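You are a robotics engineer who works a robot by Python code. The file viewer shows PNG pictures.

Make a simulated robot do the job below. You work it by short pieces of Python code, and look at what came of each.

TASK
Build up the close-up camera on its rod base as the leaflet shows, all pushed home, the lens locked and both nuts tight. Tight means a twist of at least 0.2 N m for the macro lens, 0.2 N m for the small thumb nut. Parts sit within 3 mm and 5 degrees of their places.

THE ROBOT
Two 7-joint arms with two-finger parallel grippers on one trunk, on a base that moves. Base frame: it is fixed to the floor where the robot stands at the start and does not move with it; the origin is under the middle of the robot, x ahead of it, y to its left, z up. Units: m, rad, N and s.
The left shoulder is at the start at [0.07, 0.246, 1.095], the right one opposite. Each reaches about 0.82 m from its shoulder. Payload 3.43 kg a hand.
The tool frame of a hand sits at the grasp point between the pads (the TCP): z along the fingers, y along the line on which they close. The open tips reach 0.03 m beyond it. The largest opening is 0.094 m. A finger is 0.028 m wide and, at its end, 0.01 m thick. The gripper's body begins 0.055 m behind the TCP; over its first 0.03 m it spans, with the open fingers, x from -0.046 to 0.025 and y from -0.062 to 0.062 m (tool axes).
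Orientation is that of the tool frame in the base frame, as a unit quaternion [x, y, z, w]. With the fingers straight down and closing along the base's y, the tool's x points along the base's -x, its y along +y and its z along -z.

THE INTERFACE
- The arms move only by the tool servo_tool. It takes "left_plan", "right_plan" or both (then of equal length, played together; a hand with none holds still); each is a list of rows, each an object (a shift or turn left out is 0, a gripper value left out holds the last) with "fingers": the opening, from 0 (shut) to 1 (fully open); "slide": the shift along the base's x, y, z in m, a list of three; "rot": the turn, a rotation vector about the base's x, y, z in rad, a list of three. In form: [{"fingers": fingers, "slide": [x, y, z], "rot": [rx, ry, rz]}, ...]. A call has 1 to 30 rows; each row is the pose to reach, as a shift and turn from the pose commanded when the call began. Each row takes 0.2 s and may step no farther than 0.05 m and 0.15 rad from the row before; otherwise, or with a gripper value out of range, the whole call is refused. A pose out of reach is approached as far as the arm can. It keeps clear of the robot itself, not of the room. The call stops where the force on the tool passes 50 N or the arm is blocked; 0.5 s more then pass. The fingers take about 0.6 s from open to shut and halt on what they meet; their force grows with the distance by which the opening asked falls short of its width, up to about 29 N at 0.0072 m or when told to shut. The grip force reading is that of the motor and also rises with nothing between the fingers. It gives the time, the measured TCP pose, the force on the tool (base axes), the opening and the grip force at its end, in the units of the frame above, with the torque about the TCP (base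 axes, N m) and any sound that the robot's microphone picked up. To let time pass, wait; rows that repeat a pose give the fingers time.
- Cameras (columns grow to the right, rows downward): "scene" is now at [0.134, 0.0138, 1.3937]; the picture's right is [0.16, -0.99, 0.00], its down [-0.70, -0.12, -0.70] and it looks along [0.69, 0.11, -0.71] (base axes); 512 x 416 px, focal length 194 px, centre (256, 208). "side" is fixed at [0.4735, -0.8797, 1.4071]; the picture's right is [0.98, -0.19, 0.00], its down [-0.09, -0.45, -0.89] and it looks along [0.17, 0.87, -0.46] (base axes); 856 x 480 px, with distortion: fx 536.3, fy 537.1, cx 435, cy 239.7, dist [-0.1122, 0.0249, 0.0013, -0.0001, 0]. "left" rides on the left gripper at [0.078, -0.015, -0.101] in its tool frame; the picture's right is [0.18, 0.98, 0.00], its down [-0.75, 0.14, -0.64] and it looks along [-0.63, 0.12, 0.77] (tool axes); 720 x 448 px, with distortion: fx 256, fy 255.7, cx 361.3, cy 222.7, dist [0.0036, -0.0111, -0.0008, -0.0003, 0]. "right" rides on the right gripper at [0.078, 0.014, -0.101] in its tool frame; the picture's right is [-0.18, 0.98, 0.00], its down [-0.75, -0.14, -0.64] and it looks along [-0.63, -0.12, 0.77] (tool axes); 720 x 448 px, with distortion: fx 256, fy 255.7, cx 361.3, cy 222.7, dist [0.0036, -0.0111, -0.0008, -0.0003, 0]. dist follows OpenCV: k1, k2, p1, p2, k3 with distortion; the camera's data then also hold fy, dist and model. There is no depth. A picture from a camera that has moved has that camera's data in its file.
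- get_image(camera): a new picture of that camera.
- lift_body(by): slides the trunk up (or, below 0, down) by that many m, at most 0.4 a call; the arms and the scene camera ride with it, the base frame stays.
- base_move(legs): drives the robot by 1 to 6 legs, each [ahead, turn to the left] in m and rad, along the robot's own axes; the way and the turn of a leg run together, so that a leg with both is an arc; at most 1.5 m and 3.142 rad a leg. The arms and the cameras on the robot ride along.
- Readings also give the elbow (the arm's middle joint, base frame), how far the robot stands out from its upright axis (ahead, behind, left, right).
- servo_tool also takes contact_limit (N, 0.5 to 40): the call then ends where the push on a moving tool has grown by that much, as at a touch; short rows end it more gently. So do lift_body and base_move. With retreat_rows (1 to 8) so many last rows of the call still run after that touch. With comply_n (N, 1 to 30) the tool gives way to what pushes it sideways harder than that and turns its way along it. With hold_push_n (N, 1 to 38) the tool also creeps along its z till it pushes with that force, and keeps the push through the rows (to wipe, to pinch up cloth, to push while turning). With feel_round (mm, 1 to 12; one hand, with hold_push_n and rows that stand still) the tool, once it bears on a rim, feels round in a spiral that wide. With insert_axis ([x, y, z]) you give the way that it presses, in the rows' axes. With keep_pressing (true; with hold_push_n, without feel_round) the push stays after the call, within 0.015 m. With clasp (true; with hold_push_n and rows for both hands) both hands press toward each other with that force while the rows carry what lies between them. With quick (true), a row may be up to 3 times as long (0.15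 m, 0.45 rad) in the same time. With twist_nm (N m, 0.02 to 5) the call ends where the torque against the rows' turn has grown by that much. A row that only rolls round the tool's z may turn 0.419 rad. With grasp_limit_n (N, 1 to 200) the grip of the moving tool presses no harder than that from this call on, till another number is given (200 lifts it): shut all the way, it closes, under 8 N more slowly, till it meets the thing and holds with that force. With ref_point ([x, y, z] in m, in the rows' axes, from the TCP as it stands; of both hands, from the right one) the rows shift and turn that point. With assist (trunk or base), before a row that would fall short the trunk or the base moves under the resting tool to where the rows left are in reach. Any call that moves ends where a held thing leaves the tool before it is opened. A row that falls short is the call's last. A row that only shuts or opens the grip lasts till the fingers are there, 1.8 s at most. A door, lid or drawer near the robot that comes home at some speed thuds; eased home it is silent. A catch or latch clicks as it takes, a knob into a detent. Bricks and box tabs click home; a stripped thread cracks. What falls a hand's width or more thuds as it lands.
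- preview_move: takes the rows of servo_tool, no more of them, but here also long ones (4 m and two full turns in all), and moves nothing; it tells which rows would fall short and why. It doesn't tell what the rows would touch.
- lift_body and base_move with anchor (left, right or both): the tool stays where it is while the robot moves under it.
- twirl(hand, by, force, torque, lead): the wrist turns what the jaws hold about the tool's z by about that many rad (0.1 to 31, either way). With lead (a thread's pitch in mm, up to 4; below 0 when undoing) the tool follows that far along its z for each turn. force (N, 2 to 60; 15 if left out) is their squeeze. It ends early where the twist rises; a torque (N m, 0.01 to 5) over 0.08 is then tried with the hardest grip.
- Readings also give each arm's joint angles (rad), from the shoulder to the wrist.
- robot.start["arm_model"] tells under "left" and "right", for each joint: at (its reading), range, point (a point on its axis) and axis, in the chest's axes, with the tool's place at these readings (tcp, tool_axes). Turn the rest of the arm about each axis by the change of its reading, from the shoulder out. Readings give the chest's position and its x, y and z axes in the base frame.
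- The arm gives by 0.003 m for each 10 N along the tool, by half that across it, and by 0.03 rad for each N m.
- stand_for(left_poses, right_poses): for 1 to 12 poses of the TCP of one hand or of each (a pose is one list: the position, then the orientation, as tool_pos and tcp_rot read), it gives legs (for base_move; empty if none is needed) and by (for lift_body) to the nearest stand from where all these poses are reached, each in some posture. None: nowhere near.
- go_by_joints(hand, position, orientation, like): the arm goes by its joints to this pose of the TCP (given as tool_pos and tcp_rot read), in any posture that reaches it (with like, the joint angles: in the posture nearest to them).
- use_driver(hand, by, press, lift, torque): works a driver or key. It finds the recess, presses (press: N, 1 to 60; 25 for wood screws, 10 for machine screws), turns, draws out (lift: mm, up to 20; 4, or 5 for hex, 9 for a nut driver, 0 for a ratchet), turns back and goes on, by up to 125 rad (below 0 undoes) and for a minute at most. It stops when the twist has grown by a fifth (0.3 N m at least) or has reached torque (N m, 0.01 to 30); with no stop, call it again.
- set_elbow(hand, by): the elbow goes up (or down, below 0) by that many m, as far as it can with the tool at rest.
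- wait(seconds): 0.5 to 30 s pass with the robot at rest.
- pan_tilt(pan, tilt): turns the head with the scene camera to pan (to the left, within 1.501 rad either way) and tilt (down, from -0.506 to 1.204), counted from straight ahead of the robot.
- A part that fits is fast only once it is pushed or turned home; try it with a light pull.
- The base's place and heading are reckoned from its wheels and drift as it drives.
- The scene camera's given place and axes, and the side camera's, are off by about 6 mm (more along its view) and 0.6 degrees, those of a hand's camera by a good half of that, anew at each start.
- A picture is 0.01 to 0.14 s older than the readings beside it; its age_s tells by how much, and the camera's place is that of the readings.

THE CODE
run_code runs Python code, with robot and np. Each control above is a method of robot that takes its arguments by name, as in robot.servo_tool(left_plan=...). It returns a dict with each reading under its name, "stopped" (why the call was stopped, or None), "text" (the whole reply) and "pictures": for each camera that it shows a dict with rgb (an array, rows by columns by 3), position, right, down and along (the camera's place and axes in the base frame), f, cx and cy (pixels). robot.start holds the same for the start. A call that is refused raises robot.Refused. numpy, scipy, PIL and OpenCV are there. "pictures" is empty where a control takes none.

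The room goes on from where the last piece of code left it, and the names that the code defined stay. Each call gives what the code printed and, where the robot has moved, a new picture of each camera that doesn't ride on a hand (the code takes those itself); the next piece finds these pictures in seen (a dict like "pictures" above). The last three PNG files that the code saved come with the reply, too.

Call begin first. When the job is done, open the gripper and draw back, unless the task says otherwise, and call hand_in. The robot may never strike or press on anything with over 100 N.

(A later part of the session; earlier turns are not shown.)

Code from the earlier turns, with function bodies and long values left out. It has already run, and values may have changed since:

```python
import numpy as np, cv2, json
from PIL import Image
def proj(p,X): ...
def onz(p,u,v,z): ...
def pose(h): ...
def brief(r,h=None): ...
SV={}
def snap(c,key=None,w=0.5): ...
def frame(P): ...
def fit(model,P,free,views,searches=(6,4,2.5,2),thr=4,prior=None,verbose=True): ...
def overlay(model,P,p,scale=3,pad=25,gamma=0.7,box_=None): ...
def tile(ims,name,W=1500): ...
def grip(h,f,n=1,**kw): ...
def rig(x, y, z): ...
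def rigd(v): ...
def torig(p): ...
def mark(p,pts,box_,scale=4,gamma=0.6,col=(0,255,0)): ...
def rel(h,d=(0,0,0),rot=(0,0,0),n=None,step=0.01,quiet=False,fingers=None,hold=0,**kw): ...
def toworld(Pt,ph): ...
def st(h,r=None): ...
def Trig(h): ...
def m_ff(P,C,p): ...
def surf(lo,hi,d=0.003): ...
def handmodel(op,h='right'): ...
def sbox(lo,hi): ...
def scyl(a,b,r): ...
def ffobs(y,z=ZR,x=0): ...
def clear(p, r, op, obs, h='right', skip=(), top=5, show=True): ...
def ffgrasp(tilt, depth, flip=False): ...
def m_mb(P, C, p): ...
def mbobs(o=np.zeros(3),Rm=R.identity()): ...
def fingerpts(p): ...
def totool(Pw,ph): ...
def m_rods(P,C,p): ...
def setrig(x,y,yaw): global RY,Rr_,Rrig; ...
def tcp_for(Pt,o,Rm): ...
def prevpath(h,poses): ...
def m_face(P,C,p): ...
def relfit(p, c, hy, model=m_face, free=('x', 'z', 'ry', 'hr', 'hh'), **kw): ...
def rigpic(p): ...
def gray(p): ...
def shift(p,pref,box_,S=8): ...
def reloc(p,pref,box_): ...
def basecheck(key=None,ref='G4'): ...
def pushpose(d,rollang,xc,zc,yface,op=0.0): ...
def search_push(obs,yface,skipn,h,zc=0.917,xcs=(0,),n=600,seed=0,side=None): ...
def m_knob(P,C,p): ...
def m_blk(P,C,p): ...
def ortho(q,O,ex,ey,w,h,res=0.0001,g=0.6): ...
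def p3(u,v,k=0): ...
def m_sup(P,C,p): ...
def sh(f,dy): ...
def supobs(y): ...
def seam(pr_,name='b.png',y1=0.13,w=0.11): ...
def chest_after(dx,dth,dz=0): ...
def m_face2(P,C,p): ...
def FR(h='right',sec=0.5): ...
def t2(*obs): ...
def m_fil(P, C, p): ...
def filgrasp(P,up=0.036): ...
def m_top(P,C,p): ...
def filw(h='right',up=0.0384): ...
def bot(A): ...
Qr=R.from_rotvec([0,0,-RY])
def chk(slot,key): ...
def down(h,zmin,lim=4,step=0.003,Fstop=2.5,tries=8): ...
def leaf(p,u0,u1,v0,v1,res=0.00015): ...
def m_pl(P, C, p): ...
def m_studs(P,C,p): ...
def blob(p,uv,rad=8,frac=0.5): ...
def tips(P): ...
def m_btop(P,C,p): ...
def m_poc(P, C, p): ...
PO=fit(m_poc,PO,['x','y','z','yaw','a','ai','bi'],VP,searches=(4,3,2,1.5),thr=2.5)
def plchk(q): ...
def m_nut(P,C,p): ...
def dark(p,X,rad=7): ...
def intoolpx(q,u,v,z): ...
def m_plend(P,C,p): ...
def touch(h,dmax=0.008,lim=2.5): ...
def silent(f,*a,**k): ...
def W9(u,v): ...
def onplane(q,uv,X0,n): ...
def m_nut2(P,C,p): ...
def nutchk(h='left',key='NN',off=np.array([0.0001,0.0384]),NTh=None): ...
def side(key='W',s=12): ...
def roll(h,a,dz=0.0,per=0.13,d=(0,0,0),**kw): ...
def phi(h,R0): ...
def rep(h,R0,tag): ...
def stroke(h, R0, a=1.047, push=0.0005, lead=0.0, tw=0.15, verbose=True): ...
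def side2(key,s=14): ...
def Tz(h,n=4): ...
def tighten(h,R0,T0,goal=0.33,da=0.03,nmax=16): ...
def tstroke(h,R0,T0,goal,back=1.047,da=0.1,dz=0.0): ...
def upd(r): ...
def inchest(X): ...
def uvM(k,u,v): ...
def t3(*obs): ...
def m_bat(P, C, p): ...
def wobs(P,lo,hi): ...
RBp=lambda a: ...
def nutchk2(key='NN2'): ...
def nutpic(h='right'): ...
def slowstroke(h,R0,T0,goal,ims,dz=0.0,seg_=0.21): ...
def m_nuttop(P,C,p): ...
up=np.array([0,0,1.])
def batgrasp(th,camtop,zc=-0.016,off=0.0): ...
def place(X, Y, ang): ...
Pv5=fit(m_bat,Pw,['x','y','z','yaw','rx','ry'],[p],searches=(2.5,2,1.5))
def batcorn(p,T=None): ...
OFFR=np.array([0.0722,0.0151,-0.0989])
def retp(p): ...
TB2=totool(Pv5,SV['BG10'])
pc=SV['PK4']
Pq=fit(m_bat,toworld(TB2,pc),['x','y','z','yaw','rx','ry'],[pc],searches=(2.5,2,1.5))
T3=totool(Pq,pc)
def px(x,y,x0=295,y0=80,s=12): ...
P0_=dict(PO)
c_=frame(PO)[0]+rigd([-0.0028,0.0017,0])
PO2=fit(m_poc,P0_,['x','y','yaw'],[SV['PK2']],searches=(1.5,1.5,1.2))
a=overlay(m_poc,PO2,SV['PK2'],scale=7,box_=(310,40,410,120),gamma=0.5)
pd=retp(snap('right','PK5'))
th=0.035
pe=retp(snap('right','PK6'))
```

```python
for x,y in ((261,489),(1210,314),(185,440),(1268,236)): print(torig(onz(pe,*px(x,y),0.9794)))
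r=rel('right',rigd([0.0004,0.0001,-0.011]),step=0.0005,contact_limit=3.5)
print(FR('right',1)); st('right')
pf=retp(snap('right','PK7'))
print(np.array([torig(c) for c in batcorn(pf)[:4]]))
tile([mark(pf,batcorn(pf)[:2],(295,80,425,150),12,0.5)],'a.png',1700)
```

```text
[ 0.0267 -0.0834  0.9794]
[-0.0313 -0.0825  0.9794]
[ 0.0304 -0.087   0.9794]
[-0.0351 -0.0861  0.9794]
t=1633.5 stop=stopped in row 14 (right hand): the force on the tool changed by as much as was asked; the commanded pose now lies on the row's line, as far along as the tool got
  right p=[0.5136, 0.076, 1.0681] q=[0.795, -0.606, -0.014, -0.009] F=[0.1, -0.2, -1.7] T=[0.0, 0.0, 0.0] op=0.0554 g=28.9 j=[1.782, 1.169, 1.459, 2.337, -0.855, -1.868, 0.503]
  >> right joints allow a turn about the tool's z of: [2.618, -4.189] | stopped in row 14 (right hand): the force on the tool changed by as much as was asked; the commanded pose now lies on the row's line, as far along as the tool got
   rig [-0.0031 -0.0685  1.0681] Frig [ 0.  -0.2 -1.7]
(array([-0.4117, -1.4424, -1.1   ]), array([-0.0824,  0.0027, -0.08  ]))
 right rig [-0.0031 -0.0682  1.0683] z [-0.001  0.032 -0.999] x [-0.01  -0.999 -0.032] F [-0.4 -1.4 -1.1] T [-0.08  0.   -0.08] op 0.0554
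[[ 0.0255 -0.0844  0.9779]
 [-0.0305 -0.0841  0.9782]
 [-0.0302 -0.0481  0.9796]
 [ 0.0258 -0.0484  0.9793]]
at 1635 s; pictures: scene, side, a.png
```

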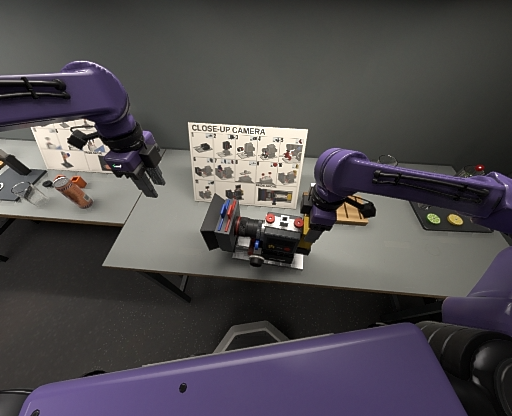

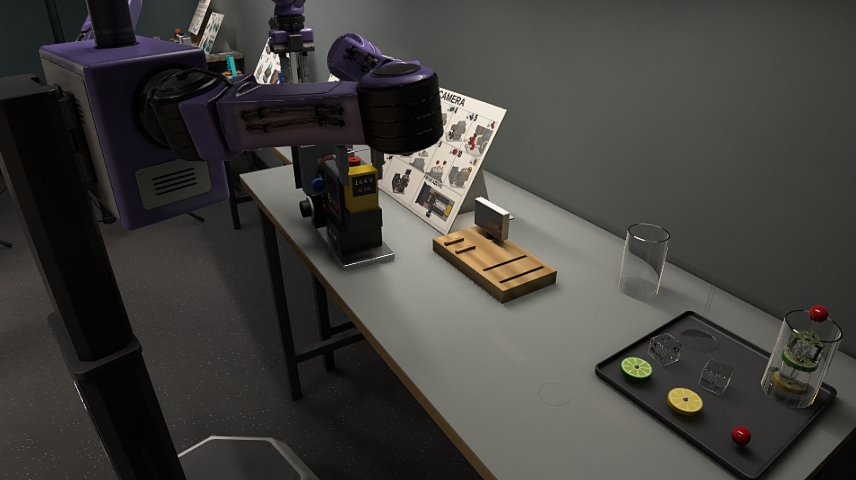

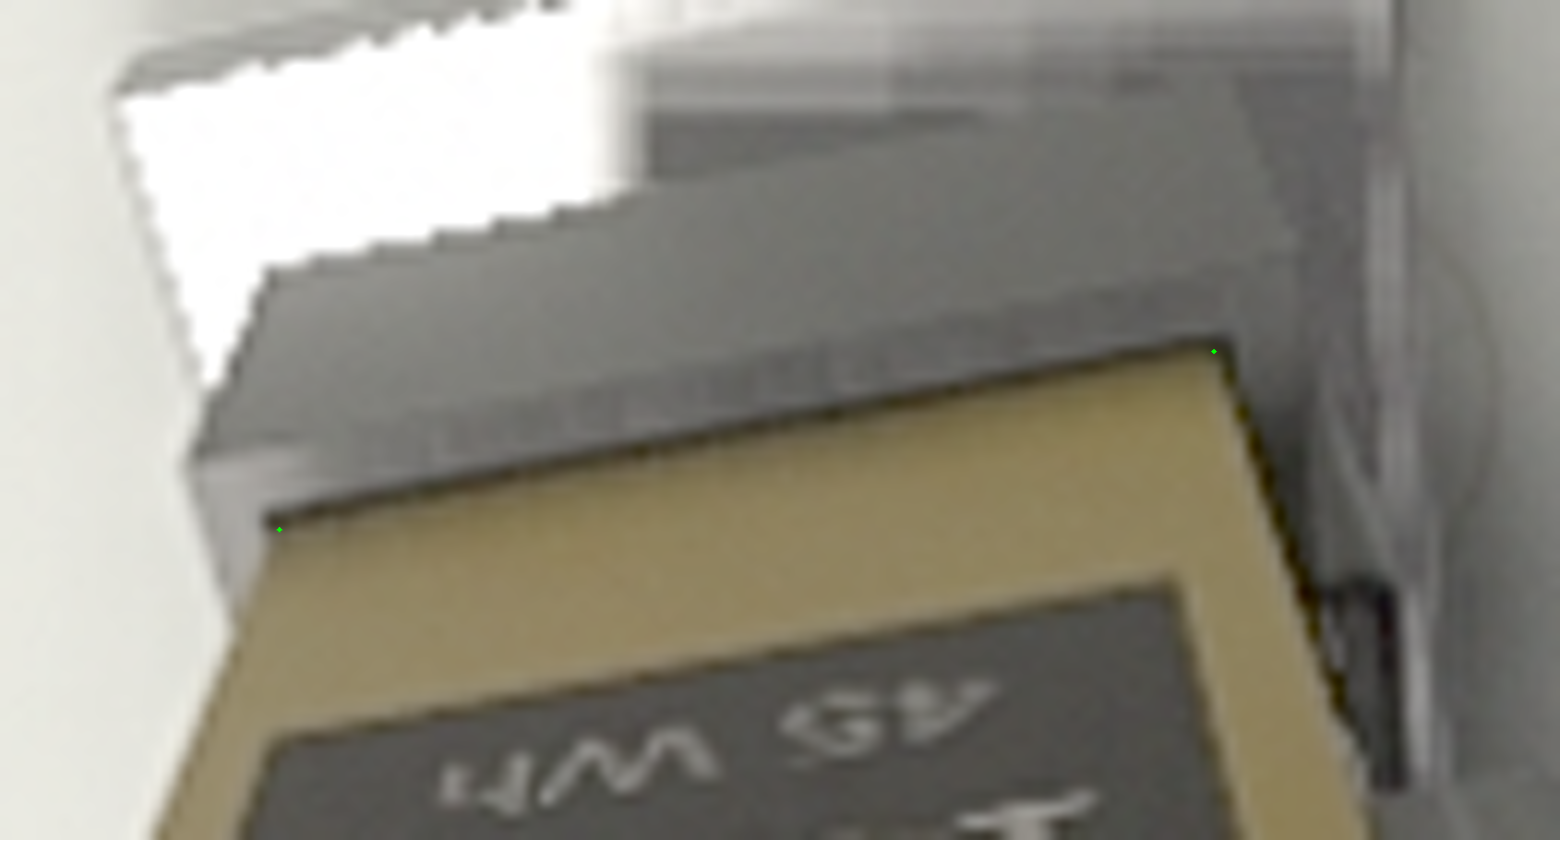

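```python
r=rel('right',rigd([0,-0.0002,-0.008]),step=0.0005,contact_limit=3.5)
print(FR('right',1)); st('right')
pf=retp(snap('right','PK8'))
print(np.array([torig(c) for c in batcorn(pf)[:4]]))
tile([mark(pf,batcorn(pf)[:2],(295,80,425,150),12,0.5)],'a.png',1700)
```

```text
t=1639.2 stop=stopped in row 17 (right hand): the force on the tool changed by as much as was asked; the commanded pose now lies on the row's line, as far along as the tool got
  right p=[0.5153, 0.0755, 1.0603] q=[0.796, -0.605, -0.013, -0.009] F=[0.3, -2.1, -2.3] T=[-0.2, 0.0, 0.02] op=0.0554 g=28.9 j=[1.768, 1.168, 1.447, 2.339, -0.885, -1.852, 0.496]
  >> right joints allow a turn about the tool's z of: [2.618, -4.014] | stopped in row 17 (right hand): the force on the tool changed by as much as was asked; the commanded pose now lies on the row's line, as far along as the tool got
   rig [-0.0016 -0.0695  1.0603] Frig [-0.3 -2.1 -2.3]
(array([-0.8235, -2.1568, -1.3   ]), array([-0.1442,  0.0412,  0.    ]))
 right rig [-0.0016 -0.0694  1.0603] z [-0.002  0.029 -1.   ] x [-0.007 -1.    -0.029] F [-0.8 -2.2 -1.3] T [-0.14  0.04  0.  ] op 0.0554
[[ 0.0256 -0.0835  0.9713]
 [-0.0304 -0.0832  0.9717]
 [-0.0302 -0.0473  0.973 ]
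 [ 0.0258 -0.0475  0.9725]]
at 1641 s; pictures: scene, side, a.png
```

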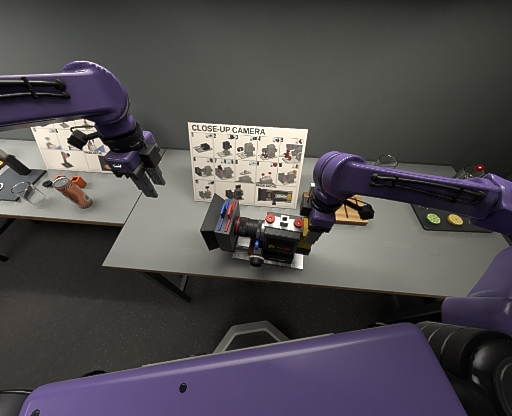

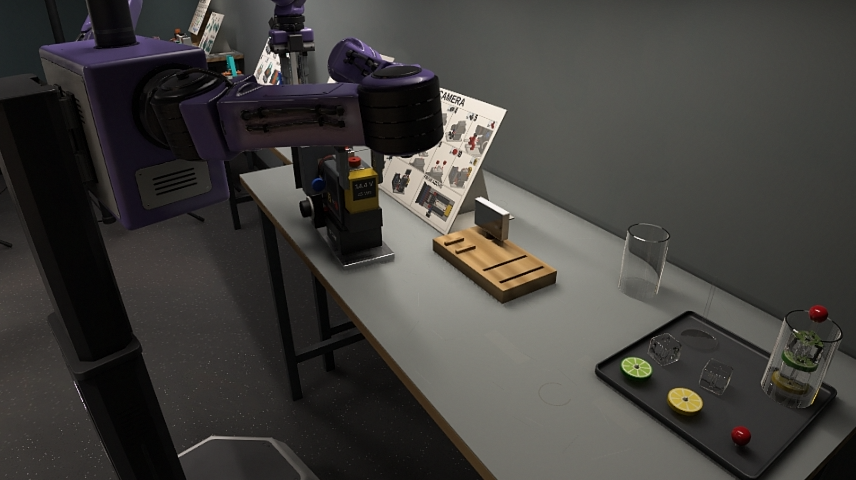

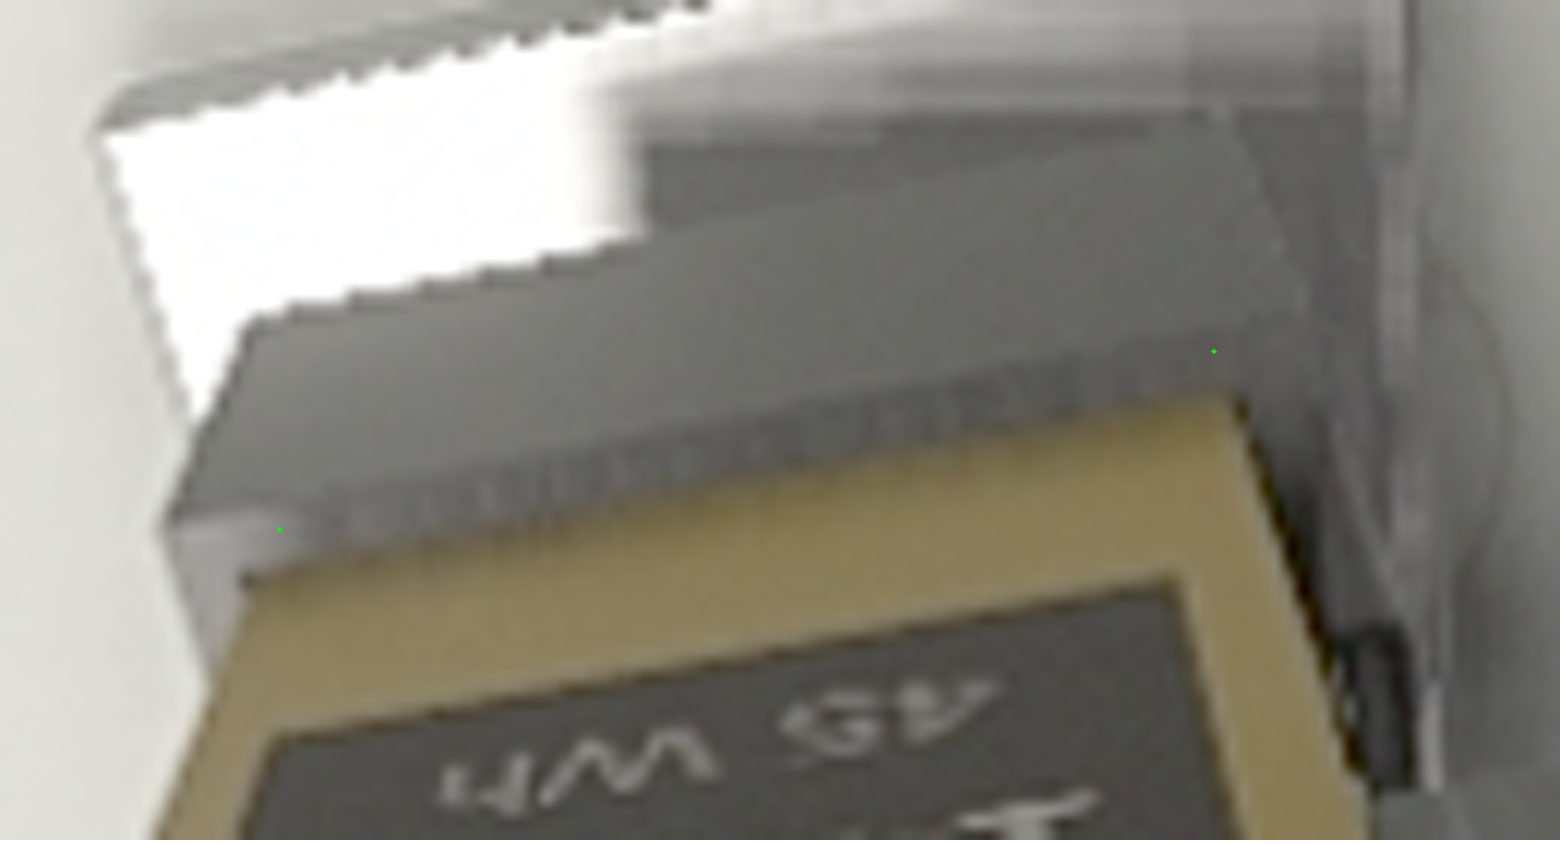

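```python
r=rel('right',rigd([-0.0002,-0.0002,0]),rot=rigd([-0.006,0,0]),n=2,ref_point=[0,0,-0.01],quiet=True); print(FR('right'))
r=rel('right',rigd([0,0,-0.012]),step=0.001,contact_limit=5)
print(FR('right',1)); st('right')
z=pose('right')[0][2]
if z<1.0505:
    tilt=(Qr*pose('right')[1]).apply([0,0,1])[1]; print(tilt)
    r=rel('right',[0,0,-0.002],rot=rigd([-tilt+0.002,0,0]),n=6,ref_point=[0,0,0.972-z],contact_limit=5)
    print(FR('right',1)); st('right')
```

```text
(array([ 0.1655, -2.3351, -1.8   ]), array([-0.2157,  0.0096,  0.01  ]))
t=1643.6 stop=stopped in row 7 (right hand): the force on the tool changed by as much as was asked; the commanded pose now lies on the row's line, as far along as the tool got
  right p=[0.5151, 0.0758, 1.0548] q=[0.795, -0.606, -0.015, -0.008] F=[-0.9, 0.4, -6.3] T=[-0.07, 0.01, -0.05] op=0.0554 g=29.1 j=[1.763, 1.171, 1.438, 2.342, -0.901, -1.838, 0.49]
  >> right joints allow a turn about the tool's z of: [2.618, -4.014] | stopped in row 7 (right hand): the force on the tool changed by as much as was asked; the commanded pose now lies on the row's line, as far along as the tool got
   rig [-0.0017 -0.0691  1.0548] Frig [-0.8  0.6 -6.3]
(array([ 0.5363, -2.1289, -4.8   ]), array([-0.1126, -0.0303, -0.03  ]))
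 right rig [-0.002  -0.0691  1.0552] z [ 0.     0.033 -0.999] x [-0.01  -0.999 -0.033] F [ 0.5 -2.1 -4.8] T [-0.11 -0.03 -0.03] op 0.0554
at 1645 s; pictures: scene, side
```

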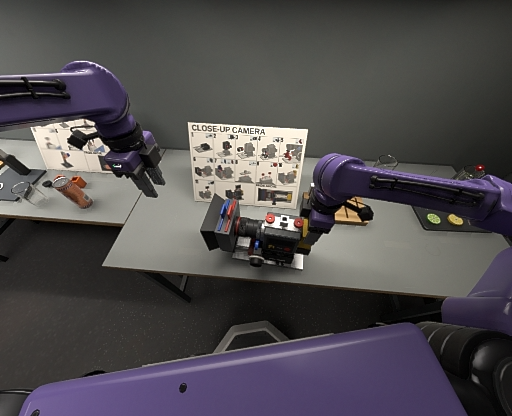

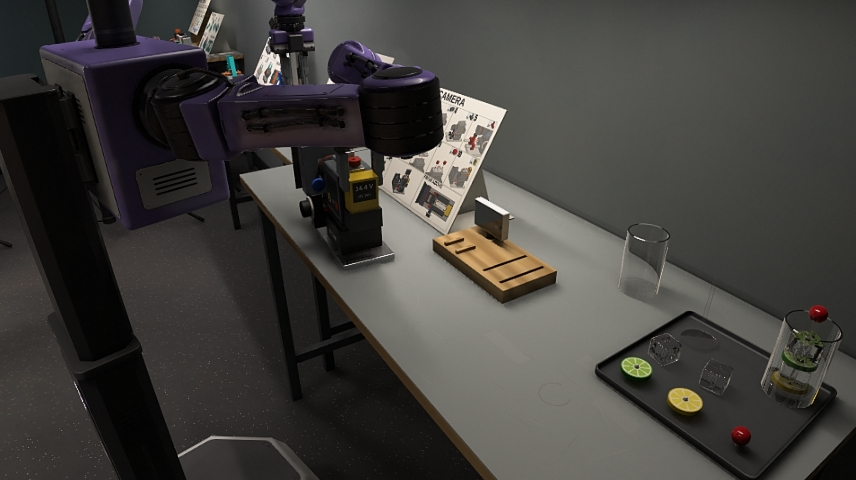

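```python
r=rel('right',rigd([0,-0.0002,-0.007]),step=0.001,contact_limit=8)
print(FR('right',1)); st('right')
z=pose('right')[0][2]
if z<1.0505:
    r=rel('right',[0,0,-0.001],rot=rigd([-0.03,0,0]),n=6,ref_point=[0,0,0.974-z],contact_limit=8)
    print(FR('right',1)); st('right')
```

```text
t=1646.5 stop=None
  right p=[0.5153, 0.075, 1.0527] q=[0.795, -0.606, -0.013, -0.009] F=[1.6, -0.2, 1.3] T=[-0.11, -0.02, -0.06] op=0.0554 g=29.5 j=[1.758, 1.168, 1.431, 2.342, -0.916, -1.829, 0.489]
  >> right joints allow a turn about the tool's z of: [2.618, -4.014]
   rig [-0.0018 -0.07    1.0527] Frig [ 1.5 -0.6  1.3]
(array([ 0.2749, -0.4944,  3.    ]), array([-0.0398,  0.0426, -0.03  ]))
 right rig [-0.0018 -0.0701  1.0526] z [-0.001  0.032 -0.999] x [-0.01  -0.999 -0.032] F [ 0.3 -0.5  3. ] T [-0.04  0.04 -0.03] op 0.0554
at 1647 s; pictures: scene, side
```

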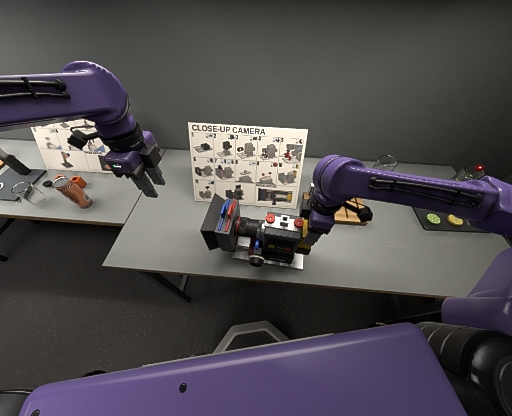

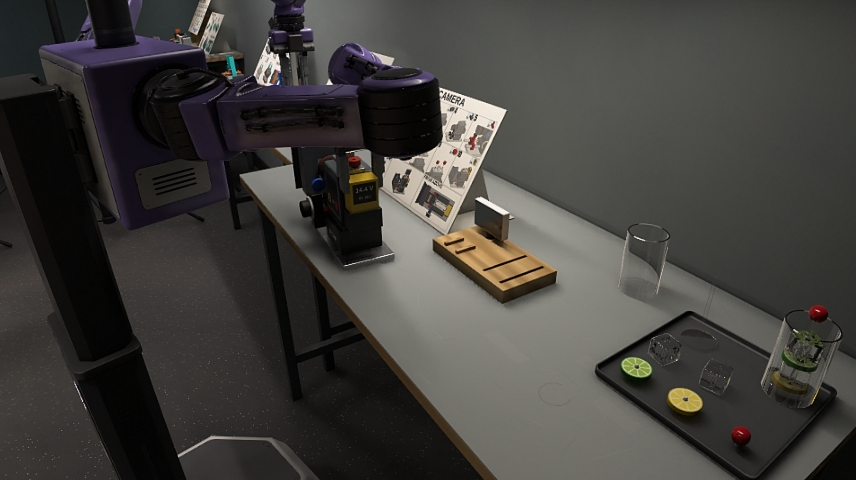

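```python
for k in range(4):
    r=rel('right',rigd([0,0,-0.002]),n=3,contact_limit=6,quiet=True)
    F,T=FR('right',0.6); print(torig(pose('right')[0]),F.round(1),T.round(2))
    if F[2]>7: break
pf=retp(snap('right','PK9'))
print(np.array([torig(c) for c in batcorn(pf)[:4]]))
tile([mark(pf,batcorn(pf)[:2],(280,80,440,290),6,0.6)],'a.png',1700)
```

```text
[-0.0028 -0.0712  1.0509] [ 1.6 -0.3  8.5] [-0.11 -0.05 -0.09]
[[ 0.0255 -0.0843  0.963 ]
 [-0.0305 -0.0839  0.9632]
 [-0.0302 -0.0479  0.9646]
 [ 0.0258 -0.0483  0.9643]]
at 1650 s; pictures: scene, side, a.png
```

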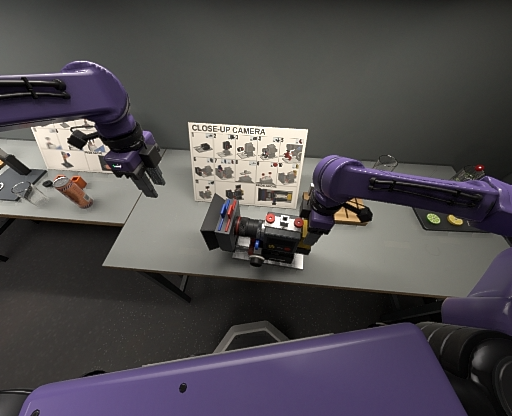

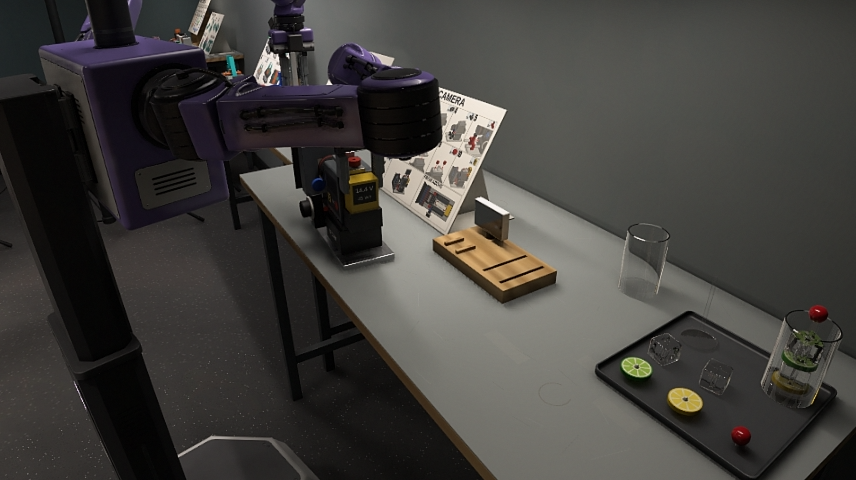

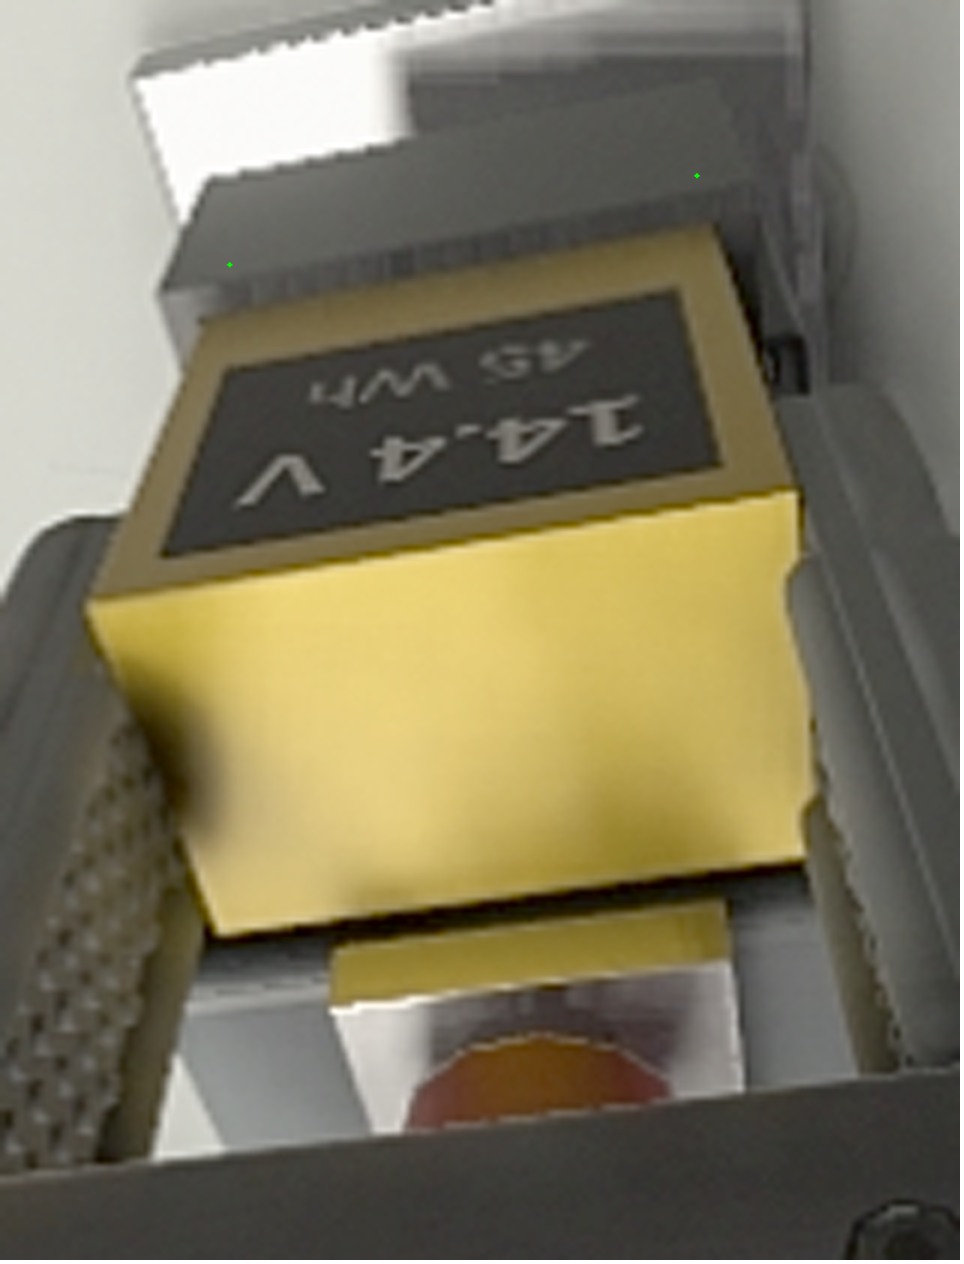

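```python
rel('right',[0,0,0.002],n=2,quiet=True); print(FR('right'))
z=pose('right')[0][2]
for k in range(3):
    r=rel('right',[0,0,0],rot=rigd([-0.01,0,0]),n=3,ref_point=[0,0,0.972-z],quiet=True)
    F,T=FR('right',0.6); print(torig(pose('right')[0]),F.round(1),T.round(2))
    if abs(F[1])>4: break
st('right')
```

```text
(array([-0.4395, -0.0825,  0.6   ]), array([-0.0343, -0.0838, -0.11  ]))
[-0.002  -0.069   1.0511] [ 2.   1.3 -0.4] [ 0.03 -0.03 -0.01]
[-0.0028 -0.0685  1.051 ] [ 1.9 -1.2  0. ] [-0.01 -0.18 -0.04]
[-0.0033 -0.0673  1.0509] [ 2.7 -1.3  0.7] [-0.03 -0.1  -0.02]
 right rig [-0.0033 -0.0673  1.0509] z [ 0.006  0.002 -1.   ] x [-0.007 -1.    -0.002] F [ 2.7 -1.3  0.7] T [-0.03 -0.1  -0.02] op 0.0554
at 1655 s; pictures: scene, side
```

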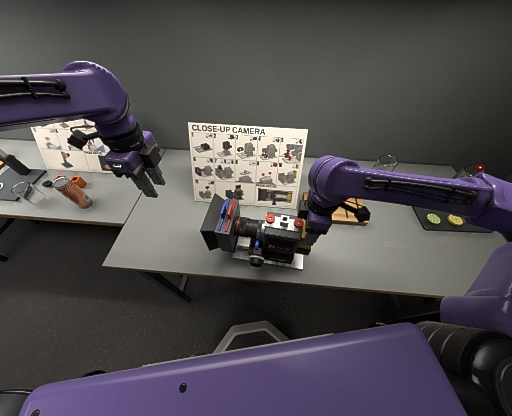

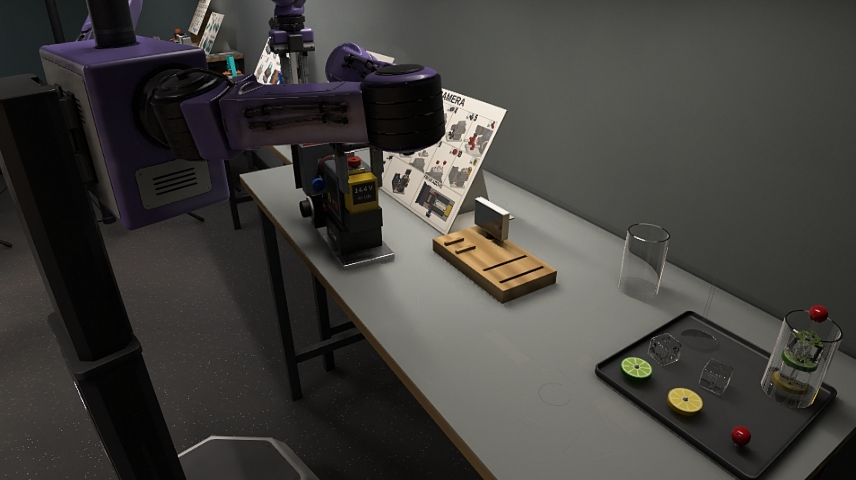

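```python
rel('right',rigd([0.0006,-0.0002,0]),n=2,quiet=True); print(FR('right'))
for k in range(10):
    r=rel('right',rigd([0,0,-0.003]),n=4,contact_limit=7,quiet=True)
    F,T=FR('right',0.6); print(torig(pose('right')[0]),F.round(1),T.round(2),r.get('sound'))
    if F[2]>7 or pose('right')[0][2]<1.022: break
    if max(abs(F[0]),abs(F[1]))>2: rel('right',rigd([F[0]*0.00015,F[1]*0.00015,0]),n=1,quiet=True)
```

```text
(array([0.5631, 0.1513, 0.9   ]), array([-0.0261, -0.055 , -0.05  ]))
[-0.0025 -0.0671  1.0503] [-0.5 -1.2  6.6] [-0.06 -0.03 -0.01] None
[-0.0036 -0.0669  1.0493] [-0.5 -1.2 12. ] [-0.08 -0.03 -0.01] None
at 1660 s; pictures: scene, side
```

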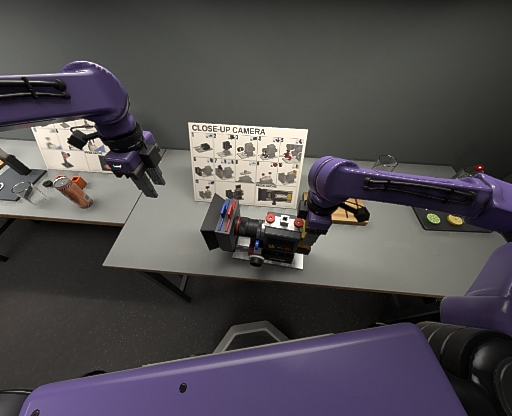

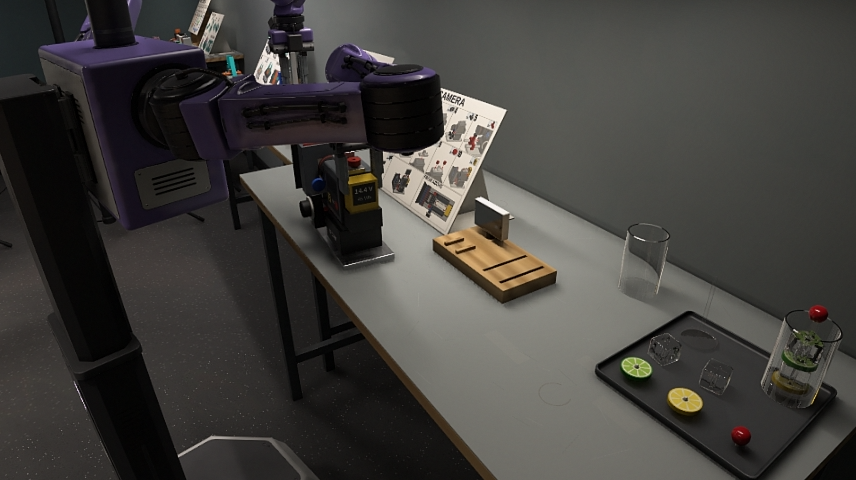

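```python
rel('right',[0,0,0.0035],n=3,quiet=True); print(FR('right'),torig(pose('right')[0]))
pa=SV['PK2']
rimc=onz(pa,*px(200,431,310,40,7),0.9794); print(torig(rimc))
for z in (0.97,0.96,0.95,0.94,0.93): print(z,torig(onz(pa,*px(235,378,310,40,7),z)))
ims=[mark(pa,[rimc-up*d for d in (0,0.01,0.02,0.03,0.04,0.05)],(310,40,410,120),9,0.5)]
for k in ('Q1','Q4','M9'):
    p=SV[k]; uv=proj(p,[rig(0,-0.067,0.97)])[0]; print(k,uv)
    u,v=uv.astype(int); ims.append(mark(p,[],(max(u-70,0),max(v-60,0),u+70,v+60),6,0.5))
tile(ims,'a.png',1800)
```

```text
(array([ 0.1787, -0.467 ,  2.4   ]), array([-0.059 , -0.0975,  0.01  ])) [-0.0036 -0.0669  1.0493]
[ 0.0254 -0.0481  0.9794]
0.97 [ 0.0191 -0.0526  0.97  ]
0.96 [ 0.0202 -0.0505  0.96  ]
0.95 [ 0.0213 -0.0483  0.95  ]
0.94 [ 0.0224 -0.0462  0.94  ]
0.93 [ 0.0235 -0.044   0.93  ]
Q1 [353.7825  72.4738]
Q4 [361.0576  96.8821]
M9 [355.6393  68.5117]
at 1661 s; pictures: scene, side, a.png
```

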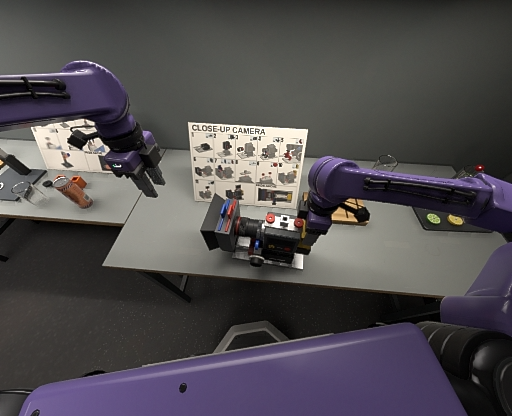

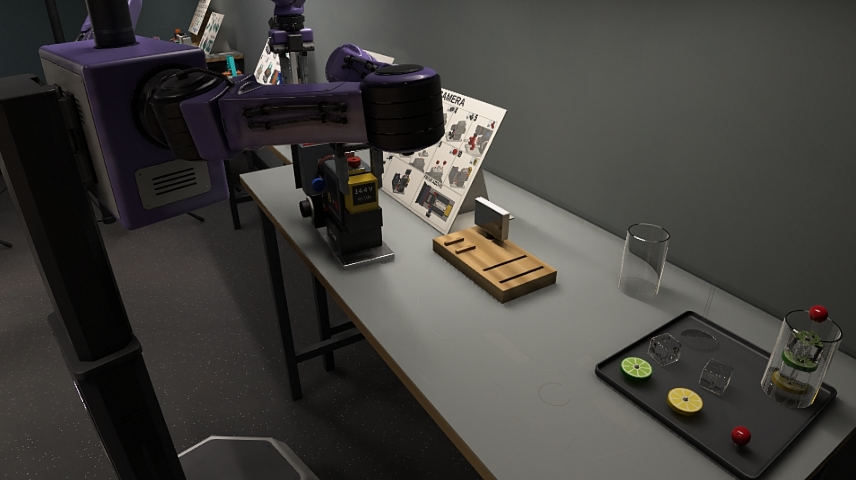

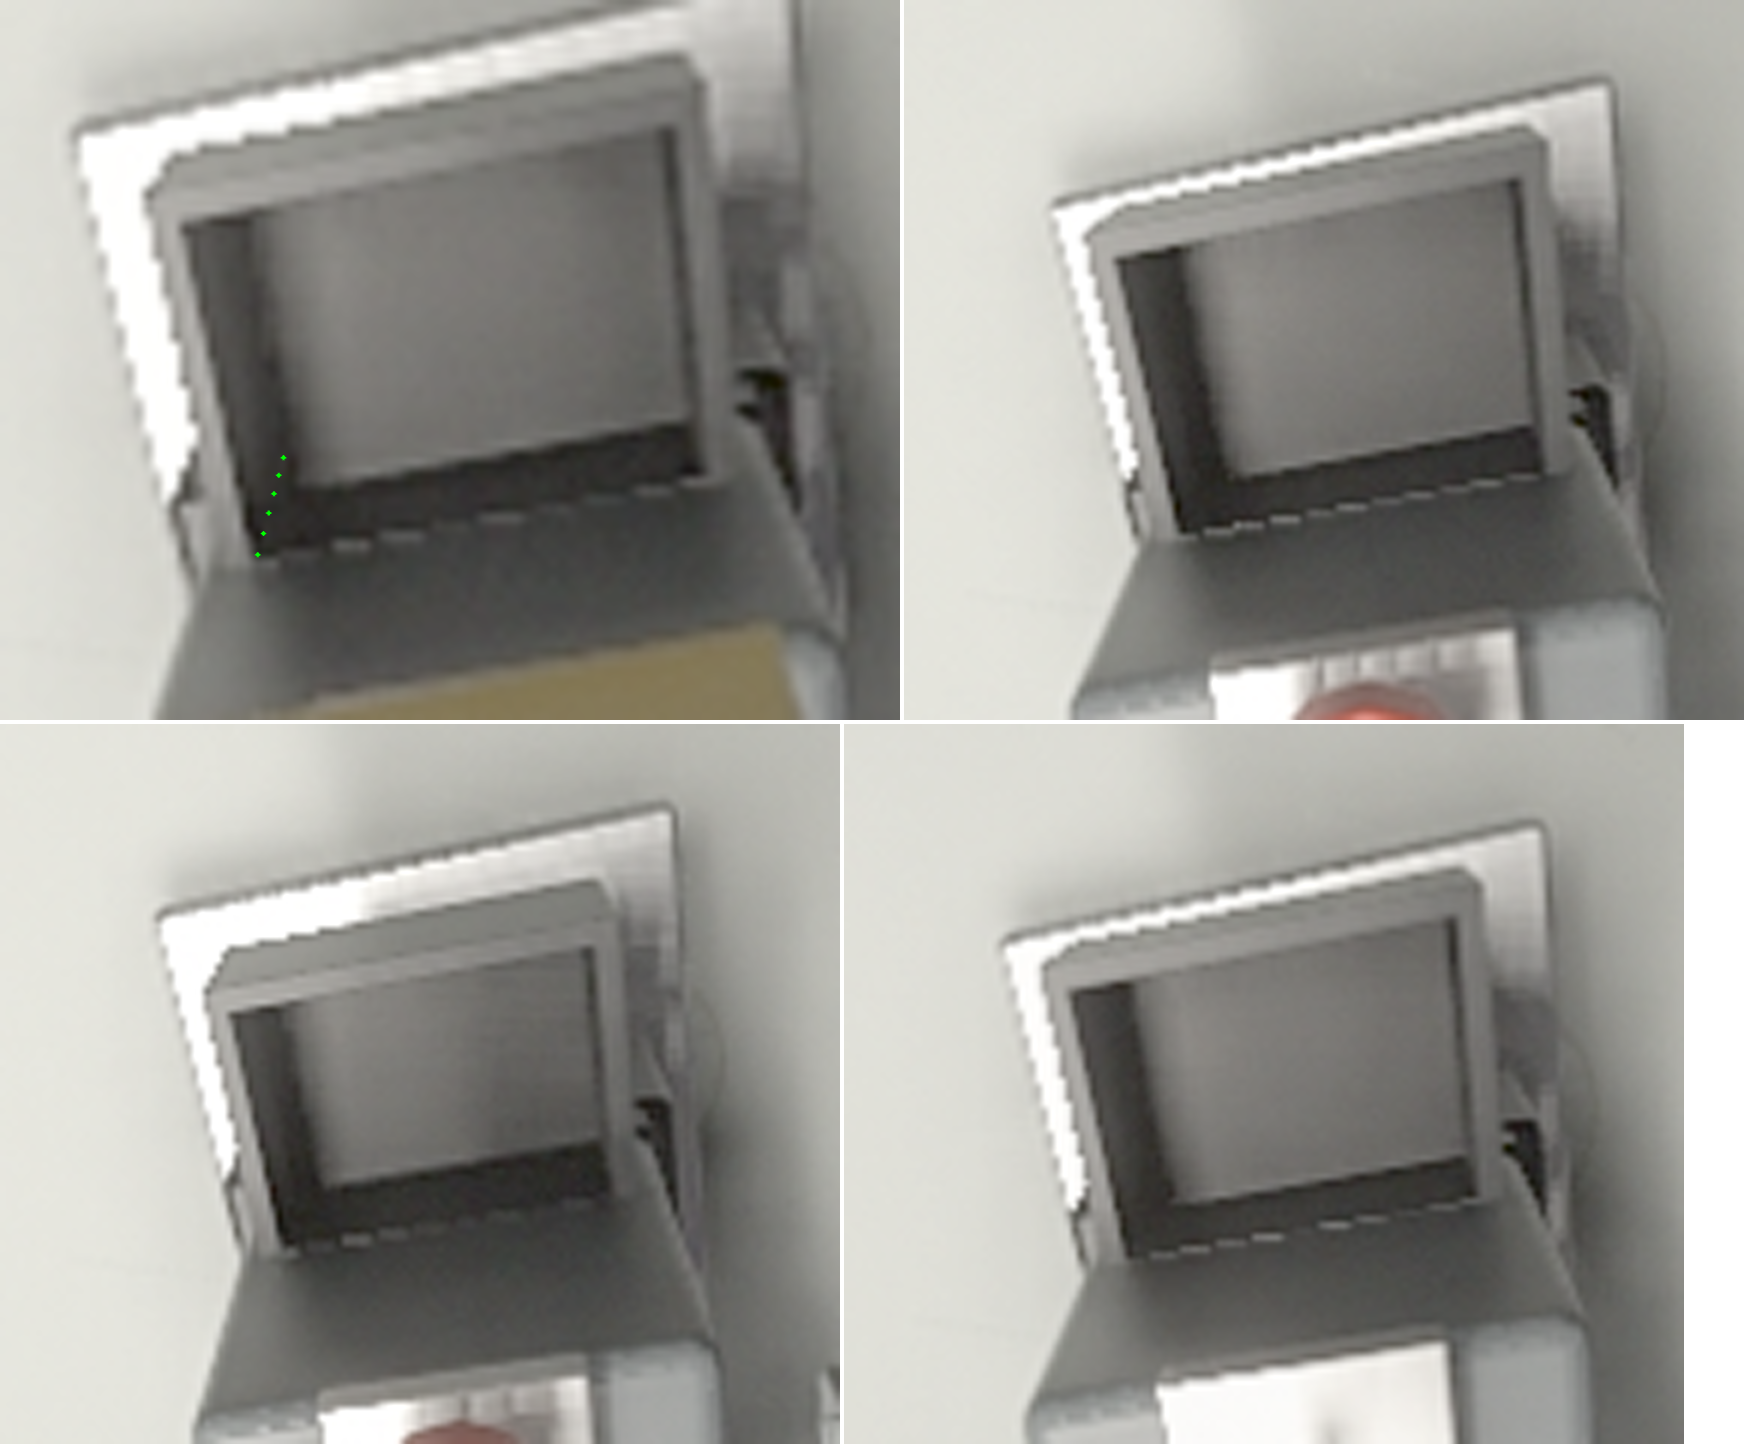

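```python
for k in range(12):
    r=rel('right',rigd([0,0,-0.002]),n=3,contact_limit=10,quiet=True)
    F,T=FR('right',0.6); print(torig(pose('right')[0]),F.round(1),T.round(2),r.get('sound'))
    if F[2]>18 or pose('right')[0][2]<1.026: break
    if max(abs(F[0]),abs(F[1]))>2: rel('right',rigd([F[0]*0.00015,F[1]*0.00015,0]),n=1,quiet=True)
pf=retp(snap('right','PK10'))
tile([mark(SV['PK9'],[],(280,80,440,290),5,0.6),mark(pf,batcorn(pf)[4:],(280,80,440,290),5,0.6)],'a.png',1700)
```

```text
[-0.0036 -0.0669  1.0493] [ 0.4 -0.8  7.7] [-0.1  -0.05 -0.02] None
[-0.0025 -0.0653  1.0461] [ 0.9 -0.7  7.9] [-0.06 -0.08  0.01] None
[-0.003  -0.068   1.0449] [0.1 0.2 7.6] [-0.06  0.02  0.02] None
[-0.0024 -0.0667  1.0429] [-0.1 -0.7  7.2] [-0.02 -0.01 -0.01] None
[-0.0035 -0.0671  1.041 ] [ 1.  -0.6  7.1] [-0.03 -0.03  0.01] None
   NOTE heard : snap
[-0.0028 -0.0673  1.0397] [ 0.4 -0.2  8.1] [-0.01 -0.06  0.01] None
[-0.0026 -0.0671  1.0396] [ 1.6  0.2 14.2] [-0.11  0.12  0.02] None
[-0.0026 -0.0671  1.0396] [ 0.3 -1.4 16.7] [-0.14  0.11  0.02] None
[-0.0025 -0.0672  1.0395] [ 1.8 -1.3 21.5] [-0.16  0.17 -0.02] None
at 1675 s; pictures: scene, side, a.png
```

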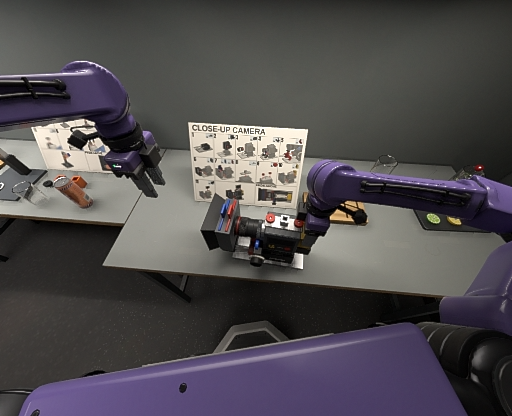

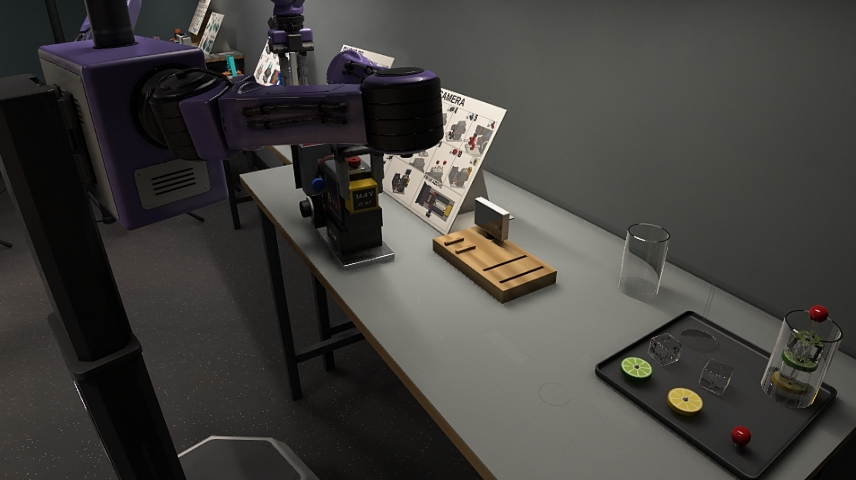

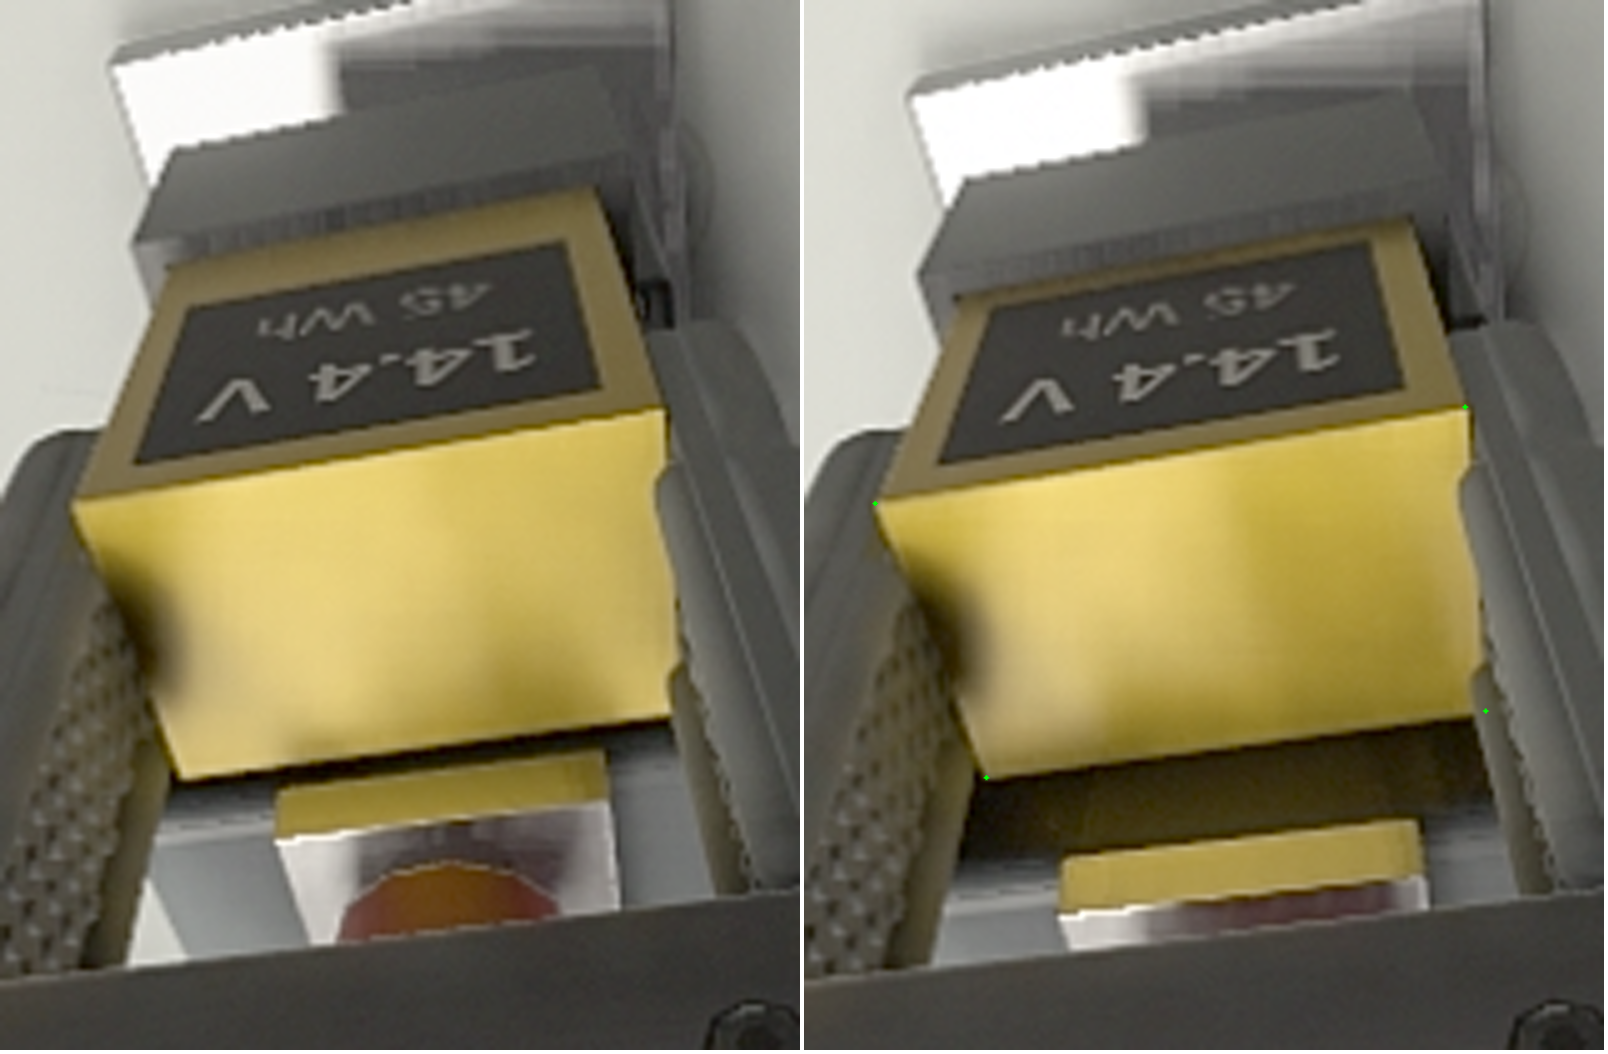

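```python
for k in range(10):
    rel('right',[0,0,0.002 if k<3 else 0.001],n=2,quiet=True)
    F,T=FR('right',0.6); print(torig(pose('right')[0]),F.round(1),T.round(2))
    if F[2]<-6: break
for k in range(6):
    rel('right',[0,0,-0.002],n=2,quiet=True)
    F,T=FR('right',0.6); print(torig(pose('right')[0]),F.round(1),T.round(2))
    if F[2]>11: break
for k in range(6):
    rel('right',[0,0,0.0015],n=2,quiet=True)
    F,T=FR('right',0.6); print(torig(pose('right')[0]),F.round(1),T.round(2))
    if F[2]<3: break
grip('right',0.060/0.094); r=grip('right',0.075/0.094); brief(r,'right')
r=rel('right',rigd([0,-0.003,0.09]),step=0.005,contact_limit=4)
p=retp(snap('right','PK11')); Image.fromarray(mark(p,[],(180,0,560,300),4,0.6)).save('a.png')
```

```text
[-0.0025 -0.0672  1.0395] [ 2.  -1.2 18.9] [-0.16  0.22 -0.03]
[-0.0025 -0.0671  1.0395] [ 0.9 -0.8 11.4] [-0.1   0.11  0.  ]
[-0.0025 -0.0671  1.0395] [1.  0.6 6.1] [-0.09  0.05 -0.01]
[-0.0025 -0.0671  1.0395] [ 0.4 -0.   5.9] [-0.15  0.15 -0.06]
[-0.0025 -0.0671  1.0395] [-0.5  0.4  0.5] [-0.08  0.08 -0.02]
[-0.0025 -0.0671  1.0395] [-0.6 -0.3  1. ] [-0.16  0.11 -0.07]
[-0.0023 -0.0671  1.0396] [-0.8  1.3 -5.6] [-0.07  0.1  -0.02]
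[-0.0017 -0.0657  1.0392] [-1.6  0.8 -7.3] [-0.07  0.03  0.06]
[-0.0016 -0.0661  1.0387] [-0.6 -1.1 -1.6] [ 0.05 -0.02  0.06]
[-0.0016 -0.0661  1.0387] [ 0.3 -0.1  3. ] [ 0.04  0.03 -0.01]
[-0.0018 -0.066   1.0387] [ 1.7 -0.5  7.8] [-0.04  0.08  0.01]
[-0.0011 -0.0667  1.0386] [ 0.7 -1.5 11.9] [-0.18  0.13  0.  ]
[-0.0011 -0.0666  1.0386] [-1.3 -1.2 10.2] [-0.08  0.08 -0.02]
[-0.0011 -0.0666  1.0386] [-1.2 -0.9  4.7] [-0.1   0.04  0.03]
[-0.0011 -0.0666  1.0386] [-0.4 -0.7  2.9] [-0.07  0.01  0.  ]
t=1695.0 stop=None
  right p=[0.5155, 0.0785, 1.0386] q=[0.796, -0.605, 0.001, -0.001] F=[0.8, 0.4, 0.2] T=[0.02, 0.01, -0.01] op=0.0745 g=0.1 j=[1.763, 1.131, 1.381, 2.33, -0.955, -1.817, 0.501]
  >> right joints allow a turn about the tool's z of: [2.618, -3.665]
t=1699.3 stop=None
  right p=[0.5146, 0.0741, 1.1276] q=[0.797, -0.604, 0.001, -0.001] F=[0.5, 0.5, -0.5] T=[0.0, 0.01, 0.01] op=0.0745 g=0.1 j=[1.984, 1.122, 1.447, 2.285, -0.606, -2.016, 0.574]
  >> right joints allow a turn about the tool's z of: [3.142, -4.189]
   rig [-0.0027 -0.0706  1.1276] Frig [ 0.6  0.3 -0.5]
at 1700 s; pictures: scene, side, a.png
```

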